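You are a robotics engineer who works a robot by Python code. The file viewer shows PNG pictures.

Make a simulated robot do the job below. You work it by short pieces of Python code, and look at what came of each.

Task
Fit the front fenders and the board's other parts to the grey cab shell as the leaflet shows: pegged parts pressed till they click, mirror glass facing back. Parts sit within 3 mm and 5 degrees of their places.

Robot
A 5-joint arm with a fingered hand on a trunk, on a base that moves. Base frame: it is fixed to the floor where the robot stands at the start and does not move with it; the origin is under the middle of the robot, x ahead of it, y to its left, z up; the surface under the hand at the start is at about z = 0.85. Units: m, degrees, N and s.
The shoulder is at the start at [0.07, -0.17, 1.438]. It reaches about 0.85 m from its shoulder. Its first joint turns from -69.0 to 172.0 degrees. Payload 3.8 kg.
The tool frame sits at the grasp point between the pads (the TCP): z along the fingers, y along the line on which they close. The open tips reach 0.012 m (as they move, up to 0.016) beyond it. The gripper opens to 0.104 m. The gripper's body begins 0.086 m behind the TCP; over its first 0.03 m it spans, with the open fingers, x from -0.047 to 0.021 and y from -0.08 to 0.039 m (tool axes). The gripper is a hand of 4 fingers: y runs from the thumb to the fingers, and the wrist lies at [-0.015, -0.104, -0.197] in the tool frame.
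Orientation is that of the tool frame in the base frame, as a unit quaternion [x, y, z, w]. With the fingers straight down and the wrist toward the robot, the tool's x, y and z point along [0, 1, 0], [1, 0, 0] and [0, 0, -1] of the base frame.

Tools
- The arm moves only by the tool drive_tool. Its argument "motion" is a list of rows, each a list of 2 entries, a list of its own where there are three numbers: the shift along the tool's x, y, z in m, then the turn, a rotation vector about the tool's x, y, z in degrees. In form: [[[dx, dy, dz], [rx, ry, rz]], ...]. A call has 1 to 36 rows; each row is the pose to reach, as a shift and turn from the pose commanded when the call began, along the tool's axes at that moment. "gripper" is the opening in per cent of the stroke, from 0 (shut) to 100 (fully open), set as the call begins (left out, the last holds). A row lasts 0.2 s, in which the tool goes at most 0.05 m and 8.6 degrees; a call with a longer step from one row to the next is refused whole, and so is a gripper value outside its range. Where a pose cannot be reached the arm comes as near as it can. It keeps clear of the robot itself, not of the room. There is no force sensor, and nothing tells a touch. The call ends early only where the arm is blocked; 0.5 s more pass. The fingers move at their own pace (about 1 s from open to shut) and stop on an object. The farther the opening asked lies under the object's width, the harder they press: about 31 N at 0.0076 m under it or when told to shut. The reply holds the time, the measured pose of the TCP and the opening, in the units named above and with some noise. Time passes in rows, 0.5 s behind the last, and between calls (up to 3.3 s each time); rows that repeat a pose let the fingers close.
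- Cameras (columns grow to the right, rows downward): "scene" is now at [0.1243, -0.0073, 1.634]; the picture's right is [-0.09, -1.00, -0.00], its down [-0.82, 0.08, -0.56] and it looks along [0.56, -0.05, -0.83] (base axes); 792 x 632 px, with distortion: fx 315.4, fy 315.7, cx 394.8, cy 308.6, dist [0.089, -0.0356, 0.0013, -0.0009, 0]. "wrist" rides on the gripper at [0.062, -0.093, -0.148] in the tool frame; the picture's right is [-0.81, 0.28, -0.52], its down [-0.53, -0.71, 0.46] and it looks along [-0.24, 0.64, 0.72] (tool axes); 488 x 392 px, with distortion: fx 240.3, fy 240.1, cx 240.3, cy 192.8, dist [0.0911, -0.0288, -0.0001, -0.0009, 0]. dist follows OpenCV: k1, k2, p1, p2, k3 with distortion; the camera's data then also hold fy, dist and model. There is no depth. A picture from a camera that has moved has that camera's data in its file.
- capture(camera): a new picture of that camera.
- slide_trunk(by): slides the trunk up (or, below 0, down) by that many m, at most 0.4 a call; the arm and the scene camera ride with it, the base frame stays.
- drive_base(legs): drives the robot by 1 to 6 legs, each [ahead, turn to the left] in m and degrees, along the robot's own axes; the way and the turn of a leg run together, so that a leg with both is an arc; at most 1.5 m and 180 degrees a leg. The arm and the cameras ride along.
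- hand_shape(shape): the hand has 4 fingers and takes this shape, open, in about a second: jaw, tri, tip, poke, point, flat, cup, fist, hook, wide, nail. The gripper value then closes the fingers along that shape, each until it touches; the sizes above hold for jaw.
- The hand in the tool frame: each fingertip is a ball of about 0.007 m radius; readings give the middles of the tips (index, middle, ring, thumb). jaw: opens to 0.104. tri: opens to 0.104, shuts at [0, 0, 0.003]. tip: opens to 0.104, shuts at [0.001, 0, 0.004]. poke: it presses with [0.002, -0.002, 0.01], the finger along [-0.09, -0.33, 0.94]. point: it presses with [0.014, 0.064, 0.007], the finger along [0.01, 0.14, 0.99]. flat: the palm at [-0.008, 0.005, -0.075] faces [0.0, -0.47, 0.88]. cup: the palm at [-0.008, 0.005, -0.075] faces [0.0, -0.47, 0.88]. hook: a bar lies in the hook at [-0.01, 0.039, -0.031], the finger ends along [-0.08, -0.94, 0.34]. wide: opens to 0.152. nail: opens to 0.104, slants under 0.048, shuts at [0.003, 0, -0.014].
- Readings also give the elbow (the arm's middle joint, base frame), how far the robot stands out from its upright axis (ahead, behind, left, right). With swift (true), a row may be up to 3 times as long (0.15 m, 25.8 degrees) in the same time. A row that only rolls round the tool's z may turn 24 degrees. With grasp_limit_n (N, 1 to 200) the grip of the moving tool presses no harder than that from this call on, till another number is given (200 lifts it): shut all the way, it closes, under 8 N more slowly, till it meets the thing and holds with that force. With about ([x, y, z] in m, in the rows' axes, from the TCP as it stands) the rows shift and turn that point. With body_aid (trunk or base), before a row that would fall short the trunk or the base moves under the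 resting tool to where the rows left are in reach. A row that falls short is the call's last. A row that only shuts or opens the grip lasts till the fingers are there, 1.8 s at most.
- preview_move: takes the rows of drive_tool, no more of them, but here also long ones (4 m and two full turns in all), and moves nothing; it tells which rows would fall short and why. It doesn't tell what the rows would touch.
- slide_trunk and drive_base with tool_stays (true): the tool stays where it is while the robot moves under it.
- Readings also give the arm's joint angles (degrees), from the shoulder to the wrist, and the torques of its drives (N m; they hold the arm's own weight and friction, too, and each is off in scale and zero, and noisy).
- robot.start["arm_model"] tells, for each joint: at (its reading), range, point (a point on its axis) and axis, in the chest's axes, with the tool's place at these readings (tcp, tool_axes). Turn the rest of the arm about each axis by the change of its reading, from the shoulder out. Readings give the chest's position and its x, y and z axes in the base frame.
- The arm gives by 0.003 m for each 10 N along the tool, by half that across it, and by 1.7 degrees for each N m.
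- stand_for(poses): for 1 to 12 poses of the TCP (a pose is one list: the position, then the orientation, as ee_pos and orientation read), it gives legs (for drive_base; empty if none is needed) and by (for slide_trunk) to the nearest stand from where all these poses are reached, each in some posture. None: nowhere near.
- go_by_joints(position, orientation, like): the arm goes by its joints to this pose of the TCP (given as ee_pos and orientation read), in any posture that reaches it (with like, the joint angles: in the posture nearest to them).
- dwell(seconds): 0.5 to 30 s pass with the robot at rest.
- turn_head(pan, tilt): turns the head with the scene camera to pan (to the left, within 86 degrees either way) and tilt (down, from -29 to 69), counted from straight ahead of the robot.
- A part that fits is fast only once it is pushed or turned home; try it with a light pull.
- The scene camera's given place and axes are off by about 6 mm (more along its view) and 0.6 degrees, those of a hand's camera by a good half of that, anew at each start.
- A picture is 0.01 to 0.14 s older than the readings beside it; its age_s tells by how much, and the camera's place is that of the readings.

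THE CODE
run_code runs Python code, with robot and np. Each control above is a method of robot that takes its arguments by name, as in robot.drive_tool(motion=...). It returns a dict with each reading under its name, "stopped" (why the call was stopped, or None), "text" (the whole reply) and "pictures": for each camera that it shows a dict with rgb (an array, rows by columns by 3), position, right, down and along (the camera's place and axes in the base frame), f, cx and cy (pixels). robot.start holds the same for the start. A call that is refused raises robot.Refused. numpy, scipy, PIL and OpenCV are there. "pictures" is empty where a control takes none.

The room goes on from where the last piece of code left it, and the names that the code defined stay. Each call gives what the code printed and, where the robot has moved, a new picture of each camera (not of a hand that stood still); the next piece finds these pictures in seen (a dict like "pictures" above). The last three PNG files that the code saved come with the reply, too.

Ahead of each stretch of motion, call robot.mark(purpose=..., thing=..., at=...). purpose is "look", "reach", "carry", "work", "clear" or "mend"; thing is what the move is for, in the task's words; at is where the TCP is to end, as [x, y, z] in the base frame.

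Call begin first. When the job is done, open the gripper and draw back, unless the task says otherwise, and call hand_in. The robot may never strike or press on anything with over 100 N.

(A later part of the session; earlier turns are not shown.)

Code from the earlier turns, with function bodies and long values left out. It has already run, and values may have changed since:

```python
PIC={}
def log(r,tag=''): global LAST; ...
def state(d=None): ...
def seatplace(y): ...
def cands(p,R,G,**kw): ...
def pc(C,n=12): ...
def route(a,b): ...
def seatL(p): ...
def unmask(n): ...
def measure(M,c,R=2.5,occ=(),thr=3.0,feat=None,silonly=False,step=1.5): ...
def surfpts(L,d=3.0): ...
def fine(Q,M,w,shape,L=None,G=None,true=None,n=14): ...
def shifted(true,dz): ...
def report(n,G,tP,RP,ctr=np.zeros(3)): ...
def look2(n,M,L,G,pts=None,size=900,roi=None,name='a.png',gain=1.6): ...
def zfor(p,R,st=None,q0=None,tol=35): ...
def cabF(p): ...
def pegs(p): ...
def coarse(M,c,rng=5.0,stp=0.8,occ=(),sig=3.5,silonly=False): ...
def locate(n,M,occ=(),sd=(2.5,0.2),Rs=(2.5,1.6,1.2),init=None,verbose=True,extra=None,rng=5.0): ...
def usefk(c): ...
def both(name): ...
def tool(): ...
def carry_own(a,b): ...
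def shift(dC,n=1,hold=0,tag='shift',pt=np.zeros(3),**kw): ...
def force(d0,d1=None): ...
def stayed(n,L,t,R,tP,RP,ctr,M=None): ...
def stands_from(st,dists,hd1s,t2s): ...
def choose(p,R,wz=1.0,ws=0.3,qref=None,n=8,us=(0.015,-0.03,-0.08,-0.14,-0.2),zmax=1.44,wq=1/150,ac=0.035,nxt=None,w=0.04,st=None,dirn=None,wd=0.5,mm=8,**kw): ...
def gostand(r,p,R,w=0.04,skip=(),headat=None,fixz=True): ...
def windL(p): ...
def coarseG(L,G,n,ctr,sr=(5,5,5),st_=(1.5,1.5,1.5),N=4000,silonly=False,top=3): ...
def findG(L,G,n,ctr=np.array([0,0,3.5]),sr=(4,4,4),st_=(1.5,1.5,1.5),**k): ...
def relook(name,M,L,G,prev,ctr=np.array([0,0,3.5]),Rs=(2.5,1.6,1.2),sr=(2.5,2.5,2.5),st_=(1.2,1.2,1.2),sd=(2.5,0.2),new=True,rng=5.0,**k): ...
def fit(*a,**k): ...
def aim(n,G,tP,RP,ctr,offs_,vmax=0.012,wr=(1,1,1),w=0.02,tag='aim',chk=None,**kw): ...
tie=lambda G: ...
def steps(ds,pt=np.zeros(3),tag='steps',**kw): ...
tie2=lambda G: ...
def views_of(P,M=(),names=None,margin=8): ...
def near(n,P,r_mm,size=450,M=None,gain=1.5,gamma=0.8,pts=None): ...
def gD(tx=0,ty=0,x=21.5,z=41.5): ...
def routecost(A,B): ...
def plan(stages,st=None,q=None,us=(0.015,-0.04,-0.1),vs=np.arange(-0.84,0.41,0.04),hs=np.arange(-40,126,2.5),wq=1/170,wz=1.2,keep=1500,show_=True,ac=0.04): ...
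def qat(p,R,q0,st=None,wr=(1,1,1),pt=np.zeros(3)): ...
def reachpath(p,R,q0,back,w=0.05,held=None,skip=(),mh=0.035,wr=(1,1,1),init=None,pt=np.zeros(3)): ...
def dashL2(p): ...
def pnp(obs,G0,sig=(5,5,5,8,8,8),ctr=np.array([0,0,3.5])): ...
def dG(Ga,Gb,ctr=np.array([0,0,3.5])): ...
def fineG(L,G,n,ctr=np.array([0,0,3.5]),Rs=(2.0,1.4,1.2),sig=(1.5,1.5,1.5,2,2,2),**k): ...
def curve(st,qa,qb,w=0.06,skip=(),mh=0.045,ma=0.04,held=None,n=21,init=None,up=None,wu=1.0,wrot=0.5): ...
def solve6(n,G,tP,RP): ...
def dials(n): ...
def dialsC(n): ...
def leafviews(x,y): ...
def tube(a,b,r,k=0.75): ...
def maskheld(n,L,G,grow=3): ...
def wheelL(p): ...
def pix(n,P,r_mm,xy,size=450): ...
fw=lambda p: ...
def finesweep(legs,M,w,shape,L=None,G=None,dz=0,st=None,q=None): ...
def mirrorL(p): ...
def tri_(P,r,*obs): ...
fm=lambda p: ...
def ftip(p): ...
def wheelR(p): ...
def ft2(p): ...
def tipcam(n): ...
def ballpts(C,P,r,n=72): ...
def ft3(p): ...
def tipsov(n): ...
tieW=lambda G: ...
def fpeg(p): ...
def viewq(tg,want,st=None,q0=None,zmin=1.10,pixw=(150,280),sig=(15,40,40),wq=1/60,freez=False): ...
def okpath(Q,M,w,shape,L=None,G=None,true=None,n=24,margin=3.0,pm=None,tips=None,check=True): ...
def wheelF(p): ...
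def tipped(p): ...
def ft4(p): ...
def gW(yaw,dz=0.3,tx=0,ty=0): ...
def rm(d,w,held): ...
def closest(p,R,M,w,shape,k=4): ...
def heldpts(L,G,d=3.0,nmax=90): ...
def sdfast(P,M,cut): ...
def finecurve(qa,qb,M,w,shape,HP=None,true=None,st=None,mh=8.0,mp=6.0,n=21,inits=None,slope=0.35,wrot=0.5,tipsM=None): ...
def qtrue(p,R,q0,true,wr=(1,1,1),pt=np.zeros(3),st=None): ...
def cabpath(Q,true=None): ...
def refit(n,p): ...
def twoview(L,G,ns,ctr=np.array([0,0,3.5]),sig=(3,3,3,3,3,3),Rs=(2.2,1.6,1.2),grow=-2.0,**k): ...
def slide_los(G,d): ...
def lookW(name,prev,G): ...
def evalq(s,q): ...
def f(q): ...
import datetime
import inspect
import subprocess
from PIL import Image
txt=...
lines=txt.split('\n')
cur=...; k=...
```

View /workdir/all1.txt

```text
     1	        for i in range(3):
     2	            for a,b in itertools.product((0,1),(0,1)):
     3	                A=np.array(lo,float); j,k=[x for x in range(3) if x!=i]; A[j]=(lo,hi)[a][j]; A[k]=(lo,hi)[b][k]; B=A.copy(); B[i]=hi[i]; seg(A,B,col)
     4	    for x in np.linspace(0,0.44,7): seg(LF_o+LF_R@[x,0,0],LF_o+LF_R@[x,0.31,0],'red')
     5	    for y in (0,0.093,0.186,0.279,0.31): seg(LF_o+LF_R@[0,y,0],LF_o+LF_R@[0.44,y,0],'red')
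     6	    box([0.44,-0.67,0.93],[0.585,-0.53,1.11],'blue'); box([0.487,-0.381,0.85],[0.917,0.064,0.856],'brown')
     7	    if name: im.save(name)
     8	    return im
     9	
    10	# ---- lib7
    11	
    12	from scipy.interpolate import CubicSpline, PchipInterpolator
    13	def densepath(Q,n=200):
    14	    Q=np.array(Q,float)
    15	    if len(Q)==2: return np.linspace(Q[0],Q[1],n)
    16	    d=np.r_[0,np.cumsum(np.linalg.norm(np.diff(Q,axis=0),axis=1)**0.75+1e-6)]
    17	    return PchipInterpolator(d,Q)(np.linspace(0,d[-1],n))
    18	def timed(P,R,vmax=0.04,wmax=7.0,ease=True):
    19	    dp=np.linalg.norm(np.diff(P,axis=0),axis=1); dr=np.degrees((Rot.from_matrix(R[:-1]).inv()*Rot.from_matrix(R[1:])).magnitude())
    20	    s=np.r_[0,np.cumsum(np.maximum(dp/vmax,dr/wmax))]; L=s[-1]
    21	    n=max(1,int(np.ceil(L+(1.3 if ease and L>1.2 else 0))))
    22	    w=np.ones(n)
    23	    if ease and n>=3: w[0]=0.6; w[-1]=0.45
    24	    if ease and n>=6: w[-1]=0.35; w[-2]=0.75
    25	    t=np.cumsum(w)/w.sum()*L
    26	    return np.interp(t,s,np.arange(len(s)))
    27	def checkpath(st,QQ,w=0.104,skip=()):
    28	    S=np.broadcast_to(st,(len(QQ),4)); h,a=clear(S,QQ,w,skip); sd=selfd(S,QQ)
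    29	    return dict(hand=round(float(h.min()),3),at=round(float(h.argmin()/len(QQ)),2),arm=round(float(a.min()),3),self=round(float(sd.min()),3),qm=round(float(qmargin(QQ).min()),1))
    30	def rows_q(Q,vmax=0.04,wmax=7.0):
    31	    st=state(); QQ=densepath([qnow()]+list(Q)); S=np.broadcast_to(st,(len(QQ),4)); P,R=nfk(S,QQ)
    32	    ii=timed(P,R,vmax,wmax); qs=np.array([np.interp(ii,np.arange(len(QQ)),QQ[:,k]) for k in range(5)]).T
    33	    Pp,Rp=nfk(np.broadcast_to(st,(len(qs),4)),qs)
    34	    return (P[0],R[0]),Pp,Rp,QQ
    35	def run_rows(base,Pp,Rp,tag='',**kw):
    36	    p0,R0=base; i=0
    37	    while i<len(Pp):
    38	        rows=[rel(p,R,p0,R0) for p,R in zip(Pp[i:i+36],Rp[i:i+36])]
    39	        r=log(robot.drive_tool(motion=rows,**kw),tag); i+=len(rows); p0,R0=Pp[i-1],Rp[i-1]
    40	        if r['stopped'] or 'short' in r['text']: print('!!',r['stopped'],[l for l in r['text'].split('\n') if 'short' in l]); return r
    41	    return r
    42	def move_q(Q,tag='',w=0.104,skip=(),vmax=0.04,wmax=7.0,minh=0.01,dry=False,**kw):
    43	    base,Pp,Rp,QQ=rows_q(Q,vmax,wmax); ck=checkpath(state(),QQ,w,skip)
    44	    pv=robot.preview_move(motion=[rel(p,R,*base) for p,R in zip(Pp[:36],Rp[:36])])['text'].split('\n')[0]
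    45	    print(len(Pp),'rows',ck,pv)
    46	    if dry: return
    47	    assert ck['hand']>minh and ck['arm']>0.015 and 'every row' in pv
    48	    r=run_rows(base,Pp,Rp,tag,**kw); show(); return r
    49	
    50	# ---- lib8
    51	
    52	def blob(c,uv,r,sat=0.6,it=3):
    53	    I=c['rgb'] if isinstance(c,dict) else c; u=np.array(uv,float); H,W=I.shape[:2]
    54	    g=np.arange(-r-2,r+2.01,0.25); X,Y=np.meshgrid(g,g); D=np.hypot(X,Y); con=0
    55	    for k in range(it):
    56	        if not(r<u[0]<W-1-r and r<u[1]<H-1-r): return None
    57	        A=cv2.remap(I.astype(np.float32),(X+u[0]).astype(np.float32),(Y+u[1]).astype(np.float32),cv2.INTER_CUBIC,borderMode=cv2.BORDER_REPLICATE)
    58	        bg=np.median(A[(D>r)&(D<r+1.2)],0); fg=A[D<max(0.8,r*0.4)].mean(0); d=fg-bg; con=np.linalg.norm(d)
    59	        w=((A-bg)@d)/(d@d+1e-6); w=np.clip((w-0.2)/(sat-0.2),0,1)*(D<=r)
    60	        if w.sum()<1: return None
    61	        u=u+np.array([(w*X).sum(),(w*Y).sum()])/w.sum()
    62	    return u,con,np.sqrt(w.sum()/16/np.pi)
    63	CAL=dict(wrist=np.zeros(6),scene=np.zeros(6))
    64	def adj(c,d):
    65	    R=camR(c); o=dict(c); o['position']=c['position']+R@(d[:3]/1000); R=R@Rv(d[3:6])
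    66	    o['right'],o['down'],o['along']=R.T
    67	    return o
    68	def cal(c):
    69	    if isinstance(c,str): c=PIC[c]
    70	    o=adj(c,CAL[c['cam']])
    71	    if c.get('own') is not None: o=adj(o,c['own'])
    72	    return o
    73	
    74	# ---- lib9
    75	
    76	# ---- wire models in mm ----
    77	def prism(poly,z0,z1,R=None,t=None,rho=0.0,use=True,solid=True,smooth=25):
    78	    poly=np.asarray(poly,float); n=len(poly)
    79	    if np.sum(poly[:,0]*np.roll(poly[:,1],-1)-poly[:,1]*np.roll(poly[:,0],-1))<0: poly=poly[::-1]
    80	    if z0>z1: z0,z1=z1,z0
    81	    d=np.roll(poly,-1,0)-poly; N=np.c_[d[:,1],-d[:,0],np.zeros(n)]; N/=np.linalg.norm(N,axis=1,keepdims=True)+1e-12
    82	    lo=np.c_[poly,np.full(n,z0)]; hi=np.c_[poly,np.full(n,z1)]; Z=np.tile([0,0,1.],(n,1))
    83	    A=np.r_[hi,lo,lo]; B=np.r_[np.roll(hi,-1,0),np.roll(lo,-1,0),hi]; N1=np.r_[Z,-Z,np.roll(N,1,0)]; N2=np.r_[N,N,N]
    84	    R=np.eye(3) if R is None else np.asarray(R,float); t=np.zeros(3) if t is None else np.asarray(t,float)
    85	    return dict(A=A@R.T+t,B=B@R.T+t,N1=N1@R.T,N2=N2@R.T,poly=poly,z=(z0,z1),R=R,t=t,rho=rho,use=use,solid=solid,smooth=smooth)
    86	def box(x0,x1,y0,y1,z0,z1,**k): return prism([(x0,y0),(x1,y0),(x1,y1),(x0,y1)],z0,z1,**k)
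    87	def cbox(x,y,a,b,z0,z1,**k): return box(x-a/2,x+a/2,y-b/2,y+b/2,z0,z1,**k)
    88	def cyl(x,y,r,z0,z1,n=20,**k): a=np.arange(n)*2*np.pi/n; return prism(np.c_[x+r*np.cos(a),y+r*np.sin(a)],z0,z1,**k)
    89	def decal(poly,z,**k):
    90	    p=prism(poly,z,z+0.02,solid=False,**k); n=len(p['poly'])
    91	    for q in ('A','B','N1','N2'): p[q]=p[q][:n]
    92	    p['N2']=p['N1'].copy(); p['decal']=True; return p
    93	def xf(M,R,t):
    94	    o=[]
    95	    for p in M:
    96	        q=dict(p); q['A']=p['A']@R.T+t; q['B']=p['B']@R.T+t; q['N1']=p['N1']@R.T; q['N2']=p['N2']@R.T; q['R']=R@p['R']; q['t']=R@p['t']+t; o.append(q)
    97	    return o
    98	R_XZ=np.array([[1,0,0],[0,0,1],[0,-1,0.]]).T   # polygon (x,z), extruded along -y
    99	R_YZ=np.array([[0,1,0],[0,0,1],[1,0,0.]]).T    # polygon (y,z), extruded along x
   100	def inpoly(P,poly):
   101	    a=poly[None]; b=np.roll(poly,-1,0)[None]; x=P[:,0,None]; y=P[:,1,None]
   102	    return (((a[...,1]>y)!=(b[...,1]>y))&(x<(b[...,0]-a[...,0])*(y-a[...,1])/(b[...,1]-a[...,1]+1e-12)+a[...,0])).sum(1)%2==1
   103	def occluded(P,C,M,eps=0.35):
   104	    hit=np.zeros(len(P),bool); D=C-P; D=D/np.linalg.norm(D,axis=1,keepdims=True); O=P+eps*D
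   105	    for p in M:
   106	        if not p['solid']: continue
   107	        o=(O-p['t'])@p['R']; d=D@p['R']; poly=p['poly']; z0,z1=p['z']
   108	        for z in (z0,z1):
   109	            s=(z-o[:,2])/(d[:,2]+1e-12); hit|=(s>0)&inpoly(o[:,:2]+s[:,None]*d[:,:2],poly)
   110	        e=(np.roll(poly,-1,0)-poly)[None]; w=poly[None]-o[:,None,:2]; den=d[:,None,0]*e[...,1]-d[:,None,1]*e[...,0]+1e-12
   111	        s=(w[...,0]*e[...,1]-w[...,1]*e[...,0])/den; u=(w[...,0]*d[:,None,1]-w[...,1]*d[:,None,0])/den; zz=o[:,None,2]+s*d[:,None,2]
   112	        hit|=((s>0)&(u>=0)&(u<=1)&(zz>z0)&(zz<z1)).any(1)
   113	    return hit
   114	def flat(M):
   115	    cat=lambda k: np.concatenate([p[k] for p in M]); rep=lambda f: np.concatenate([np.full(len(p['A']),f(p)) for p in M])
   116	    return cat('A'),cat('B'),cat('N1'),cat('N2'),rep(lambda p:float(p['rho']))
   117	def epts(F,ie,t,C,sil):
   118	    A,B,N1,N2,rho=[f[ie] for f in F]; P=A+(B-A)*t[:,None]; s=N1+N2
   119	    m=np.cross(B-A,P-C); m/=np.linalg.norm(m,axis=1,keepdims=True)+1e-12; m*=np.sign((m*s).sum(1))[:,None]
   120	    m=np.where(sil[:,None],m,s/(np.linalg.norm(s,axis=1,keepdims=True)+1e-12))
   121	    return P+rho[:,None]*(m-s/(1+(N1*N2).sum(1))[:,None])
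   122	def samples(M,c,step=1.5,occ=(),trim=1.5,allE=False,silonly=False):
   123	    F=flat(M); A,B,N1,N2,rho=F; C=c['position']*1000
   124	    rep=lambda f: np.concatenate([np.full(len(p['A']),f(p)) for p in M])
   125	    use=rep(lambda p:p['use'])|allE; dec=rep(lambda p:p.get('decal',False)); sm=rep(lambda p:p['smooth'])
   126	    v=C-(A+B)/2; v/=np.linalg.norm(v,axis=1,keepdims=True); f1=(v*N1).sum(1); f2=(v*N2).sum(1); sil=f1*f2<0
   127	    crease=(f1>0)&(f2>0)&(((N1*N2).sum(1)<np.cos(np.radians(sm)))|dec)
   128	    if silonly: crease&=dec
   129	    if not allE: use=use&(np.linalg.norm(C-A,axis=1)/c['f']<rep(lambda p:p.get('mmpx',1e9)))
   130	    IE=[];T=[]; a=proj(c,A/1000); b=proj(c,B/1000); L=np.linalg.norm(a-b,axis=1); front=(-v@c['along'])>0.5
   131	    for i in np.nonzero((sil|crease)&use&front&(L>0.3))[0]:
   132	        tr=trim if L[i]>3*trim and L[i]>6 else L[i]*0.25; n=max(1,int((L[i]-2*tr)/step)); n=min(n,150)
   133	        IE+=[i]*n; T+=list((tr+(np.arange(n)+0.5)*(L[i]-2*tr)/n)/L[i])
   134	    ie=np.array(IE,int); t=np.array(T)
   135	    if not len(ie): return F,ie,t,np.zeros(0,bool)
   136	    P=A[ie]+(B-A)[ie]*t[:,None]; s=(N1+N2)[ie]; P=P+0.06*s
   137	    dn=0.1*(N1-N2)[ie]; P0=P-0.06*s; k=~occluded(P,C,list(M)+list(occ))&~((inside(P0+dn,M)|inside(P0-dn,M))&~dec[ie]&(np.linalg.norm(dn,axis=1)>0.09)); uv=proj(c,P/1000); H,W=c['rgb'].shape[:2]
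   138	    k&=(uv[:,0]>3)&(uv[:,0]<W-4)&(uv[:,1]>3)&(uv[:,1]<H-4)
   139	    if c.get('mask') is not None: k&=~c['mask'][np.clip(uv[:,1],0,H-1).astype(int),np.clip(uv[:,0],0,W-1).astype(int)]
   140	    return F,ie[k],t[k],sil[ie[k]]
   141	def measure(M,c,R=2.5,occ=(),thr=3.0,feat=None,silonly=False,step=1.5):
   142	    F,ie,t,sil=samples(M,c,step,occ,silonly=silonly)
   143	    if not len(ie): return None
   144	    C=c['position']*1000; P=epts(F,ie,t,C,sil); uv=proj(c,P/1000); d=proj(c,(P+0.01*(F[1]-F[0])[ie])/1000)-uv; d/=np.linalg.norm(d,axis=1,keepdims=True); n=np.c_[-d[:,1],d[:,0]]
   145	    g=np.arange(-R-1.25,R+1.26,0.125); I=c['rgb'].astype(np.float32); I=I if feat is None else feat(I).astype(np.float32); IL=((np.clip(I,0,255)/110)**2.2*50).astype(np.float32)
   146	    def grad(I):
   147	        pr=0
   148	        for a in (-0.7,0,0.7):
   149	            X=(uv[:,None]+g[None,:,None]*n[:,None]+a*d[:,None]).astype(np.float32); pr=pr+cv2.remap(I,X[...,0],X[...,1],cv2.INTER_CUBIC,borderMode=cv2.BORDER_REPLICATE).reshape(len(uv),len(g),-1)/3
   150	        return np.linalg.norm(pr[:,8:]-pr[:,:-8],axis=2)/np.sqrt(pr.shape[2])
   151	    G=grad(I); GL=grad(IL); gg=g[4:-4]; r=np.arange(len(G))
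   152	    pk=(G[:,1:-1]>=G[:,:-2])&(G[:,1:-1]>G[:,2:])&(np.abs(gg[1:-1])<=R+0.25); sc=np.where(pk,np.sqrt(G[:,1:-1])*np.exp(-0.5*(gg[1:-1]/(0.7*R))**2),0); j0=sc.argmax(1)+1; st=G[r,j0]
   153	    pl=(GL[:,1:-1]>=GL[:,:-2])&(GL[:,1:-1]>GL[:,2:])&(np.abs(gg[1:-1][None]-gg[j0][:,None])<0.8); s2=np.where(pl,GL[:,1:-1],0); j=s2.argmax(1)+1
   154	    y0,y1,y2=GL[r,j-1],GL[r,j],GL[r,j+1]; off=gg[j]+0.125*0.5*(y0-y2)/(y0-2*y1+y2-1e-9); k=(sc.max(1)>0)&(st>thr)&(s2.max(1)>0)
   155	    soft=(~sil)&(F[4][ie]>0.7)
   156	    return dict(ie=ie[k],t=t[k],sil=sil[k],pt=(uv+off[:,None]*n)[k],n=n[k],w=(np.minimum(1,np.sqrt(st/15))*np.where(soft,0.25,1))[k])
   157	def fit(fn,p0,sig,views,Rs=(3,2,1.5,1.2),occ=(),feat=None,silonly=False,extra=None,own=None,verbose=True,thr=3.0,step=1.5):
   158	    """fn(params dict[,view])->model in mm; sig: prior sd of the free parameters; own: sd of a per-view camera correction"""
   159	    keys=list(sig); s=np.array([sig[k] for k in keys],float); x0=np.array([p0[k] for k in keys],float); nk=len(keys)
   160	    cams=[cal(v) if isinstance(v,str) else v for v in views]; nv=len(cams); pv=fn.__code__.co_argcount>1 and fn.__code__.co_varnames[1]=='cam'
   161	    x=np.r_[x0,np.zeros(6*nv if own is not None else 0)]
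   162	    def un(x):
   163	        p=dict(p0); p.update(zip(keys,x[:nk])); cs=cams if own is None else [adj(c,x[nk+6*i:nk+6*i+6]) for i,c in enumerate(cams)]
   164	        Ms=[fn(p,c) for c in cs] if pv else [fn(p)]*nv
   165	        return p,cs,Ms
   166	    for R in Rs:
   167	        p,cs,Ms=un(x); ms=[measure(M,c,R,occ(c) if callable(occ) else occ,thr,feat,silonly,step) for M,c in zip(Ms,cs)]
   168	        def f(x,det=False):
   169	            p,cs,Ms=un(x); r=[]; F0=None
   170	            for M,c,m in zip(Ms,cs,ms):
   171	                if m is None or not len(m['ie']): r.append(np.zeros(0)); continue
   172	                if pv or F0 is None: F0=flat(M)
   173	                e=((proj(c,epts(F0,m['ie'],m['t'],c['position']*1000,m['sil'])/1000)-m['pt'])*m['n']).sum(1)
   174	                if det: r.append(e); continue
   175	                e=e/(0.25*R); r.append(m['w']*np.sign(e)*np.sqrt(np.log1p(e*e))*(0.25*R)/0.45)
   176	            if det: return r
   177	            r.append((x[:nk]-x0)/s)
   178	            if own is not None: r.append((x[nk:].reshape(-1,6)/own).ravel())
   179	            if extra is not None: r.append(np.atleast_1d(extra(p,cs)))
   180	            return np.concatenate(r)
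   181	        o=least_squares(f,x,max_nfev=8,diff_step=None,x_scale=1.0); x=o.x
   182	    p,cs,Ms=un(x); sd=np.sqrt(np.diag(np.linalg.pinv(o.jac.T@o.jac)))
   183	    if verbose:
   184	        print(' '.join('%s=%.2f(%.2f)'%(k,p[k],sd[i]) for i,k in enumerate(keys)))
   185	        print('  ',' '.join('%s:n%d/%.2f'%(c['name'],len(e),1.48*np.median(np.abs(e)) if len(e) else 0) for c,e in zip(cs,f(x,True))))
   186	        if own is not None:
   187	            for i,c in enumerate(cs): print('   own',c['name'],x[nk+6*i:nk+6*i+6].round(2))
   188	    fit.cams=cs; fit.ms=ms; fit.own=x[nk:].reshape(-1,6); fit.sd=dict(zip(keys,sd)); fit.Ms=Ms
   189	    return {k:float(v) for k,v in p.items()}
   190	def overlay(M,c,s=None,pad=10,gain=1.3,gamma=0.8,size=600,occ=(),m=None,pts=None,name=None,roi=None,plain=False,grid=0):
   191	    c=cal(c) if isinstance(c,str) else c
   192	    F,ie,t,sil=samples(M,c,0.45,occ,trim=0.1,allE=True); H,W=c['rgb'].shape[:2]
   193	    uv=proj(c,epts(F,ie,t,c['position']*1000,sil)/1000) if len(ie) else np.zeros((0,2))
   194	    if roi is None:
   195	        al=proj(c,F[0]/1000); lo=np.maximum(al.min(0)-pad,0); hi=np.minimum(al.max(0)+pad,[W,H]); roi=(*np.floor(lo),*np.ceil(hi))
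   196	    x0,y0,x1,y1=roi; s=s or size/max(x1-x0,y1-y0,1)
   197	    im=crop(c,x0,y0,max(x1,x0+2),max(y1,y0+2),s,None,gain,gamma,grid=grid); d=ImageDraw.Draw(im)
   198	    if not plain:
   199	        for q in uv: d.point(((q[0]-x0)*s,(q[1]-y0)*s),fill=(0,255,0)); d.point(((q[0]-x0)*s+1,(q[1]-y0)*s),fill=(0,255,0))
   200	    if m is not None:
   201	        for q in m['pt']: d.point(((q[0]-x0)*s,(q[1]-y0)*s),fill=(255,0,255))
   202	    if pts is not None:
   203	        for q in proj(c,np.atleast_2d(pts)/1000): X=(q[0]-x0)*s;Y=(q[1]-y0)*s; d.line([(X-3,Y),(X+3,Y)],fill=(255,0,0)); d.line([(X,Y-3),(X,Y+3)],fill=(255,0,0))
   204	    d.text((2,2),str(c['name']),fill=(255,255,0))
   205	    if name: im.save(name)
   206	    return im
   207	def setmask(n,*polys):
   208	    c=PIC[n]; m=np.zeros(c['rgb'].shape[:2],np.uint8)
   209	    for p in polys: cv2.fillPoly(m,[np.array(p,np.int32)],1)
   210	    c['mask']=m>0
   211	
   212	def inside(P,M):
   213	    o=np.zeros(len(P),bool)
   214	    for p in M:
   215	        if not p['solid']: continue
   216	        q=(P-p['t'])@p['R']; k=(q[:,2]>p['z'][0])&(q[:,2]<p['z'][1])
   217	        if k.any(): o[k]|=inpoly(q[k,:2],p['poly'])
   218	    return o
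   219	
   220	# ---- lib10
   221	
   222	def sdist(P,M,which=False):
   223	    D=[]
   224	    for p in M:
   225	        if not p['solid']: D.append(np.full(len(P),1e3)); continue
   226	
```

View /workdir/all2.txt

```text
     1	        q=(P-p['t'])@p['R']; a=p['poly'][None]; e=(np.roll(p['poly'],-1,0)-p['poly'])[None]; w=q[:,None,:2]-a
     2	        t=np.clip((w*e).sum(-1)/((e*e).sum(-1)+1e-12),0,1); d=np.linalg.norm(w-t[...,None]*e,axis=-1).min(1)*np.where(inpoly(q[:,:2],p['poly']),-1,1)
     3	        dz=np.maximum(p['z'][0]-q[:,2],q[:,2]-p['z'][1]); D.append(np.hypot(np.maximum(d,0),np.maximum(dz,0))+np.minimum(np.maximum(d,dz),0))
     4	    D=np.array(D); return (D.min(0),D.argmin(0)) if which else D.min(0)
     5	def handmm(w,shape='jaw',tips=None):
     6	    """spheres (x,y,z,r) in mm, and their names"""
     7	    h=w/2+7.3; k=(h-12.3)/46.; L=[]; N=[]
     8	    def chain(nm,pts):
     9	        pts=np.array(pts,float)
    10	        for a,b in zip(pts[:-1],pts[1:]):
    11	            n=max(2,int(np.linalg.norm(a[:3]-b[:3])/(0.55*min(a[3],b[3]))))
    12	            for t in np.linspace(0,1,n,endpoint=False): L.append(a+(b-a)*t); N.append(nm)
    13	        L.append(pts[-1]); N.append(nm)
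    14	    two=shape in('tip','nail'); xi=0.5 if two else 5.7; dz=dict(nail=-14,wide=-14).get(shape,0)
    15	    T=[(xi,h,3.5+dz),(-11,h+0.7,4+dz),(-28,h+1,0.5+dz),(0,-h-0.5,2.5+dz)] if tips is None else [tuple(np.array(t)*1000) for t in tips]
    16	    bend=0 if shape!='nail' else 1
    17	    chain('index',[(*T[0],7),(T[0][0]+1,T[0][1]+10-14*k,T[0][2]-11,7.3),(xi+4,29+15*k+8*bend,-29,8),(10,32,-75,9)])
    18	    if two:
    19	        chain('middle',[(-9,-2,-45.5,7),(-9,5,-27,7.5),(-9,35,-27,8),(-9,36,-73,9)])
    20	    else: chain('middle',[(*T[1],7),(-11,T[1][1]+15-13*k,T[1][2]-7,7.3),(-11,41+14*k,-25,8),(-10,36,-73,9)])
    21	    if two or shape=='tri': chain('ring',[(-25,-7,-51,7),(-26,0,-33,7.5),(-28,30,-31,8),(-31,34,-76,9)])
    22	    else: chain('ring',[(*T[2],7),(-29,T[2][1]+14-13*k,T[2][2]-6,7.3),(-30,39+16*k,-27,8),(-31,34,-76,9)])
    23	    chain('thumb',[(*T[3],7.3),(0,T[3][1]-10+14*k,T[3][2]-15,8.7),(-0.5,-32-11*k,-47,10.5),(0,-29-5*k,-66,15),(2,-29,-86,14)])
    24	    for x in (6,-12,-31): chain('palm',[(x,24,-86,16),(x,-12,-103,17),(x,-42,-115,17)])
    25	    chain('wrist',[(-15,-58,-137,36),(-15,-104,-197,37)])
    26	    chain('cam',[(62,-93,-148,15),(67,-106,-163,17)]); chain('cam',[(15,-80,-147,8),(62,-100,-157,8)])
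    27	    return np.array(L),np.array(N)
    28	def room(p,R,M,w,shape='jaw',tips=None):
    29	    H,N=handmm(w,shape,tips); d=sdist(p+H[:,:3]@R.T,M)-H[:,3]
    30	    return {n:round(float(d[N==n].min()),1) for n in dict.fromkeys(N.tolist())}
    31	def cabT(): return Rz(CAB['yaw']),np.array([CAB['u'],CAB['v'],0])
    32	def incab(p,R=np.eye(3)):
    33	    Rc,t=cabT(); return Rc@np.asarray(p,float)+t,Rc@R
    34	def tocab(P):
    35	    Rc,t=cabT(); return (np.asarray(P)-t)@Rc
    36	
    37	# ---- lib11
    38	
    39	def tool():
    40	    c=cC(robot.capture(camera='wrist')['pictures']['wrist']); return toolof(c)
    41	def ikw(st,p,R,q0,wr=(1,1,1),pt=np.zeros(3),freez=False):
    42	    """position (of the tool point pt) exact, orientation weighted about the tool's axes"""
    43	    wr=np.array(wr,float); tg=p+R@pt
    44	    def f(x):
    45	        s=np.array(st,float)
    46	        if freez: s[3]=x[5]/100
    47	        P,Q=nfk(s,x[:5]); return np.r_[(P+Q@pt-tg)*1e4,wr*rv(R.T@Q)]
    48	    x0=np.r_[q0,st[3]*100] if freez else np.array(q0,float)
    49	    return least_squares(f,x0,method='lm').x
    50	def offs():
    51	    st=state(); pm,Rm=tool(); q0=qnow(); p0,R0=nfk(st,q0); return st,q0,pm-p0,Rm@R0.T
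    52	def line(Ps,Rs=None,wr=(1,1,1),pt=np.zeros(3),n=6):
    53	    """joint vias for straight pieces of the true tool pose; Ps in m"""
    54	    st,q,dp,dR=offs(); pa,Ra=nfk(st,q); Q=[]
    55	    if Rs is None: Rs=[dR@Ra]*len(Ps)
    56	    for p,R in zip(Ps,Rs):
    57	        pb,Rb=p-dp,dR.T@R; w=rv(Rb@Ra.T)
    58	        for t in np.linspace(0,1,n+1)[1:]:
    59	            q=ikw(st,pa+(pb-pa)*t,Rv(w*t)@Ra,q,wr,pt); Q.append(q)
    60	        pa,Ra=pb,Rb
    61	    P,R=nfk(st,q); line.err=rv(Rb.T@R); return Q
    62	def zfor(p,R,st=None,q0=None):
    63	    st=state() if st is None else st; r=roots(np.array([st[:3]]),p,R,skip=('cab','parts','leaf'),hc=-1,ac=0.0,mm=2)
    64	    if not len(r): return None
    65	    k=np.argmin(np.abs(r[:,1]-st[3])) if q0 is None else np.argmin(np.linalg.norm(r[:,2:7]-q0,axis=1)); return r[k,1],r[k,2:7],r[k,7]
    66	def sweep(legs,st=None,q=None,w=0.104,skip=(),dz=0):
    67	    st=np.array(state() if st is None else st,float); q=qnow() if q is None else q; S=[st.copy()]
    68	    for a,t in legs:
    69	        for i in range(30):
    70	            h=np.radians(st[2]+t/60); st[0]+=a/30*np.cos(h); st[1]+=a/30*np.sin(h); st[2]+=t/30; S.append(st.copy())
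    71	    for i in range(10): st[3]+=dz/10; S.append(st.copy())
    72	    S=np.array(S); h,a=clear(S,np.broadcast_to(q,(len(S),5)),w,skip); return dict(hand=round(float(h.min()),3),arm=round(float(a.min()),3),umax=round(float(S[:,0].max()),3),end=st)
    73	def base(legs,w=0.104,skip=(),minh=0.012):
    74	    s=sweep(legs,w=w,skip=skip); print(s); assert s['hand']>minh and s['arm']>0.02 and s['umax']<0.035
    75	    r=log(robot.drive_base(legs=[[float(a),float(t)] for a,t in legs]),'base'); print('base',r['stopped'],state()); return r
    76	def trunk(z,w=0.104,skip=(),minh=0.01):
    77	    dz=z-state()[3]; s=sweep([],w=w,skip=skip,dz=dz); assert s['hand']>minh and s['arm']>0.015,s
    78	    r=log(robot.slide_trunk(by=float(dz)),'trunk'); print('trunk',r['stopped'],state()); return r
    79	def head(P,offset=(0,0)):
    80	    st=state(); d=Rz(st[2]).T@(np.asarray(P)-st[[0,1,3]])-np.array([0.06,0,0.22]); pan=np.degrees(np.arctan2(d[1],d[0]))+offset[0]; tilt=np.degrees(np.arctan2(-d[2],np.hypot(d[0],d[1])))+offset[1]
    81	    return log(robot.turn_head(pan=float(np.clip(pan,-85,85)),tilt=float(np.clip(tilt,-28,68))),'head')
    82	
    83	# ---- lib12
    84	
    85	def curve(st,qa,qb,w=0.06,skip=(),mh=0.045,ma=0.04,held=None,n=21,init=None):
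    86	    t=np.linspace(0,1,n)[:,None]; qa=np.array(qa,float); qb=np.array(qb,float); tt=t[:,0]
    87	    def Q(x,t=t): return qa+(qb-qa)*t+np.sin(np.pi*t)*x[...,None,:5]+np.sin(2*np.pi*t)*x[...,None,5:10]+np.sin(3*np.pi*t)*x[...,None,10:15]
    88	    def cl(QQ):
    89	        S=np.broadcast_to(st,QQ.shape[:-1]+(4,)); hp,hr,ap,ar=bodysph(S,QQ,w); P,R=nfk(S,QQ)
    90	        if held is not None: hp=np.concatenate([hp,P[...,None,:]+np.einsum('...ij,kj->...ki',R,held[:,:3])],-2); hr=np.r_[hr,held[:,3]]
    91	        return envd(hp,skip)-hr,envd(ap)-ar,selfd(S,QQ),P
    92	    h0,a0,s0_,_=cl(Q(np.zeros(15)))
    93	    lim=lambda v,m: np.minimum(m,np.minimum(v[0]+0.25*t,v[-1]+0.25*(1-t)))
    94	    LH,LA,LS=lim(h0,mh),lim(a0,ma),lim(s0_[:,None],0.04)[:,0]
    95	    def F(X,k):
    96	        QQ=Q(X); h,a,sd,P=cl(QQ); qm=np.minimum(QQ-QLO,QHI-QQ); B=len(X)
    97	        return np.concatenate([x.reshape(B,-1) for x in (np.diff(QQ,axis=1)/12,np.diff(P,axis=1)/0.04,np.maximum(0,LH-h)/k,np.maximum(0,LA-a)/k,np.maximum(0,LS-sd)/k,np.maximum(0,4-qm))],1)
    98	    best=None
    99	    for i0 in (init or [(0,0,0,0,0),(0,0,35,0,0),(20,0,0,0,0)]):
   100	        x=np.r_[i0,np.zeros(10)].astype(float)
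   101	        for k in (0.06,0.015,0.004):
   102	            def J(x): r=F(np.r_[x[None],x[None]+0.05*np.eye(15)],k); return (r[1:]-r[0]).T/0.05
   103	            o=least_squares(lambda x:F(x[None],k)[0],x,jac=J,max_nfev=14,x_scale=10.); x=o.x
   104	        if best is None or o.cost<best.cost: best=o
   105	        if init is None and np.abs(o.fun[(n-1)*8:]).max()<0.4: break
   106	    return list(Q(best.x,np.linspace(0,1,41)[1:,None]))
   107	def pathinfo(Q,st=None):
   108	    st=state() if st is None else st; Q=np.array(Q); P,R=nfk(np.broadcast_to(st,(len(Q),4)),Q); print('path len',np.linalg.norm(np.diff(P,axis=0),axis=1).sum().round(3),'direct',np.linalg.norm(P[-1]-P[0]).round(3),'via',P[len(P)//4].round(2),P[len(P)//2].round(2),P[3*len(P)//4].round(2))
   109	
   110	# ---- lib13
   111	
   112	_sp=np.random.default_rng(0).normal(size=(60,3)); _sp/=np.linalg.norm(_sp,axis=1,keepdims=True)
   113	def automask(c,pr=None,grow=1.0):
   114	    cc=cal(c); d=c['read']; H,W=c['rgb'].shape[:2]; m=np.zeros((H,W),np.uint8)
   115	    p,R=pr if pr is not None else (toolof(c) if c['cam']=='wrist' else ee(d))
   116	    sh=d['shape'] if d['shape'] in('jaw','tip','tri','nail','wide') else 'jaw'; tp=d['fingertips']
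   117	    Hs,N=handmm((tp[0][1]-tp[3][1])*1000-15,sh,tp); k=np.ones(len(N),bool) if c['cam']=='scene' else ~np.isin(N,['cam','wrist','palm'])
   118	    S=np.c_[p+Hs[k,:3]@R.T/1000,(Hs[k,3]+grow+(1.5 if c['cam']=='scene' else 0))/1000]
   119	    if c['cam']=='scene':
   120	        _,_,Sh,E,Wp=nfk(state(d),qnow(d),True); t=np.linspace(0,1,14)[:,None]
   121	        S=np.r_[S,np.c_[Sh+(E-Sh)*t,np.linspace(0.062,0.05,14)],np.c_[E+(Wp-E)*t,np.linspace(0.055,0.043,14)]]
   122	    else: cv2.fillPoly(m,[np.array([(283,138),(300,123),(320,122),(488,160),(488,392),(410,392),(390,335),(345,292),(320,252),(310,185),(280,175)])],1)
   123	    for s in S:
   124	        P=s[:3]+_sp*s[3]; v=P-cc['position']; k=v@cc['along']>0.45*np.linalg.norm(v,axis=1)
   125	        if k.sum()>3: cv2.fillConvexPoly(m,cv2.convexHull(np.round(proj(cc,P[k])).astype(np.int32)),1)
   126	    c['mask']=m>0
   127	def both(name):
   128	    w=snap('wrist','w'+name); s=snap('scene','s'+name); automask(w); automask(s,toolof(w)); return w,s
   129	def cam10(c,d):
   130	    o=adj(c,d[:6]); o['f']=c['f']+d[6]; o['fy']=c['fy']+d[6]; o['cx']=c['cx']+d[7]; o['cy']=c['cy']+d[8]; o['dist']=c['dist']+np.array([d[9]/100,0,0,0,0]); return o
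   131	def cal(c):
   132	    if isinstance(c,str): c=PIC[c]
   133	    d=np.zeros(10); k=CAL[c['cam']]; d[:len(k)]=k
   134	    if c.get('own') is not None: d[:6]+=c['own']
   135	    return cam10(c,d)
   136	class Ob:
   137	    def __init__(s,name,fn,p,sig,skip=(),until=None,pts=None): s.name=name; s.fn=fn; s.p=dict(p); s.p0=dict(p); s.sig=dict(sig); s.skip=set(skip); s.pts=pts
   138	    def M(s): return s.fn(s.p)
   139	def joint(obs,views,Rs=(2,1.5,1.2),sw=(2,0.15),ss=(1,0.05),intr=0.01,fixcal=False,its=3,step=2.0,occ=(),verbose=True,cap=150):
   140	    off={}; n=20+6*len(views)
   141	    for o in obs: off[o.name]=n; n+=len(o.sig)
   142	    for k in CAL: CAL[k]=np.r_[CAL[k],np.zeros(10-len(CAL[k]))]
   143	    for v in views:
   144	        if PIC[v].get('own') is None: PIC[v]['own']=np.zeros(6)
   145	    for R in Rs:
   146	        Ms={o.name:o.M() for o in obs}; ctr={k:flat(M)[0].mean(0) for k,M in Ms.items()}; ms={}; bl={}
   147	        for o in obs:
   148	            for v in views:
   149	                if v in o.skip: continue
   150	                oc=list(occ)+[p for q in obs if q is not o and v not in q.skip and np.linalg.norm(ctr[q.name]-ctr[o.name])<170 for p in Ms[q.name]]
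   151	                c=cal(v); m=measure(Ms[o.name],c,R,oc,step=step)
   152	                if m is not None and len(m['ie'])>5: m['w']=m['w']*min(1,np.sqrt(cap/len(m['ie']))); ms[o.name,v]=m
   153	                if o.pts is not None:
   154	                    P=o.pts(o.p); uv=proj(c,P/1000); dist=np.linalg.norm(P/1000-c['position'],axis=1); ok=~occluded(P,c['position']*1000,Ms[o.name]+oc)&((P/1000-c['position'])@c['along']>0.5*dist); L=[]
   155	                    for i in np.nonzero(ok)[0]:
   156	                        x,y=np.round(uv[i]).astype(int); H,W=c['mask'].shape
   157	                        if not(4<x<W-5 and 4<y<H-5) or c['mask'][y,x]: continue
   158	                        rr=0.0028*c['f']/((P[i]/1000-c['position'])@c['along'])+1.1; b=blob(c,uv[i],rr)
   159	                        if b is not None and b[1]>18 and np.linalg.norm(b[0]-uv[i])<R: L.append((i,*b[0]))
   160	                    if L: bl[o.name,v]=np.array(L)
   161	        for it in range(its):
   162	            A=np.zeros((n,n)); g=np.zeros(n); stat={}
   163	            for o in obs:
   164	                keys=list(o.sig); ps=[o.p]+[{**o.p,k:o.p[k]+0.02} for k in keys]; Fs=[flat(o.fn(p)) for p in ps]; Ps=[o.pts(p) for p in ps] if o.pts is not None else None
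   165	                for j,v in enumerate(views):
   166	                    m=ms.get((o.name,v)); b=bl.get((o.name,v))
   167	                    if m is None and b is None: continue
   168	                    c=cal(v); C=c['position']*1000
   169	                    def pts(i): return np.concatenate(([epts(Fs[i],m['ie'],m['t'],C,m['sil'])] if m else [])+([np.repeat(Ps[i][b[:,0].astype(int)],2,0)] if b is not None else []))/1000
   170	                    tg=np.concatenate(([m['pt']] if m else [])+([np.repeat(b[:,1:],2,0)] if b is not None else [])); nn=np.concatenate(([m['n']] if m else [])+([np.tile(np.eye(2),(len(b),1))] if b is not None else [])); w=np.concatenate(([m['w']] if m else [])+([np.full(2*len(b),2.0)] if b is not None else []))
   171	                    P0=pts(0); res=lambda c,P: ((proj(c,P)-tg)*nn).sum(1); e=res(c,P0)
   172	                    Jc=np.array([(res(cam10(c,0.01*d),P0)-e)/0.01 for d in np.eye(10)]).T; Jp=np.array([(res(c,pts(i+1))-e)/0.02 for i in range(len(keys))]).reshape(len(keys),len(e)).T
   173	                    J=np.c_[Jc,Jc[:,:6],Jp]; k0=0 if v[0]=='w' else 10; ix=np.r_[k0:k0+10,20+6*j:26+6*j,off[o.name]:off[o.name]+len(keys)]
   174	                    ww=w**2/(1+(e/(0.28*R))**2)/0.45**2; A[np.ix_(ix,ix)]+=J.T@(J*ww[:,None]); g[ix]+=J.T@(ww*e); stat.setdefault(v,[]).append(e)
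   175	            pr=np.zeros(n); cur=np.zeros(n); pr[:20]=np.r_[4,4,4,.5,.5,.5,[intr]*4,7,7,10,.8,.8,.8,[intr]*4]; cur[:20]=np.r_[CAL['wrist'],CAL['scene']]
   176	            if fixcal: pr[:20]=1e-3; cur[:20]=0
   177	            for j,v in enumerate(views): s=sw if v[0]=='w' else ss; pr[20+6*j:26+6*j]=[s[0]]*3+[s[1]]*3; cur[20+6*j:26+6*j]=PIC[v]['own']
   178	            for o in obs:
   179	                for i,k in enumerate(o.sig): pr[off[o.name]+i]=o.sig[k]; cur[off[o.name]+i]=o.p[k]-o.p0[k]
   180	            A+=np.diag(1/pr**2); g+=cur/pr**2; dx=-np.linalg.solve(A,g)
   181	            CAL['wrist']=CAL['wrist']+dx[:10]; CAL['scene']=CAL['scene']+dx[10:20]
   182	            for j,v in enumerate(views): PIC[v]['own']=PIC[v]['own']+dx[20+6*j:26+6*j]
   183	            for o in obs:
   184	                for i,k in enumerate(o.sig): o.p[k]=float(o.p[k]+dx[off[o.name]+i])
   185	    sd=np.sqrt(np.diag(np.linalg.inv(A)))
   186	    for o in obs: o.sd={k:sd[off[o.name]+i] for i,k in enumerate(o.sig)}
   187	    if verbose:
   188	        print('wrist',CAL['wrist'].round(2),sd[:10].round(2)); print('scene',CAL['scene'].round(2),sd[10:20].round(2))
   189	        for j,v in enumerate(views):
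   190	            if v in stat: e=np.concatenate(stat[v]); c=PIC[v]; print(v,len(e),round(1.48*np.median(np.abs(e)),2),'own(C)',(camR(c)@c['own'][:3]).round(1),(camR(c)@c['own'][3:]).round(2))
   191	def pr_(o,sd=False): print(o.name,' '.join('%s=%.1f'%(k,o.p[k])+('(%.1f)'%o.sd[k] if sd and k in o.sig else '') for k in o.p))
   192	def place2(M,p,s=''): return xf(M,Rz(p['yaw'+s]),np.array([p['u'+s],p['v'+s],p['z']]))
   193	def rectp(x,y,a,b): return [(x-a/2,y-b/2),(x+a/2,y-b/2),(x+a/2,y+b/2),(x-a/2,y+b/2)]
   194	def circ(x,y,r,n=16): a=np.arange(n)*2*np.pi/n; return np.c_[x+r*np.cos(a),y+r*np.sin(a)]
   195	
```

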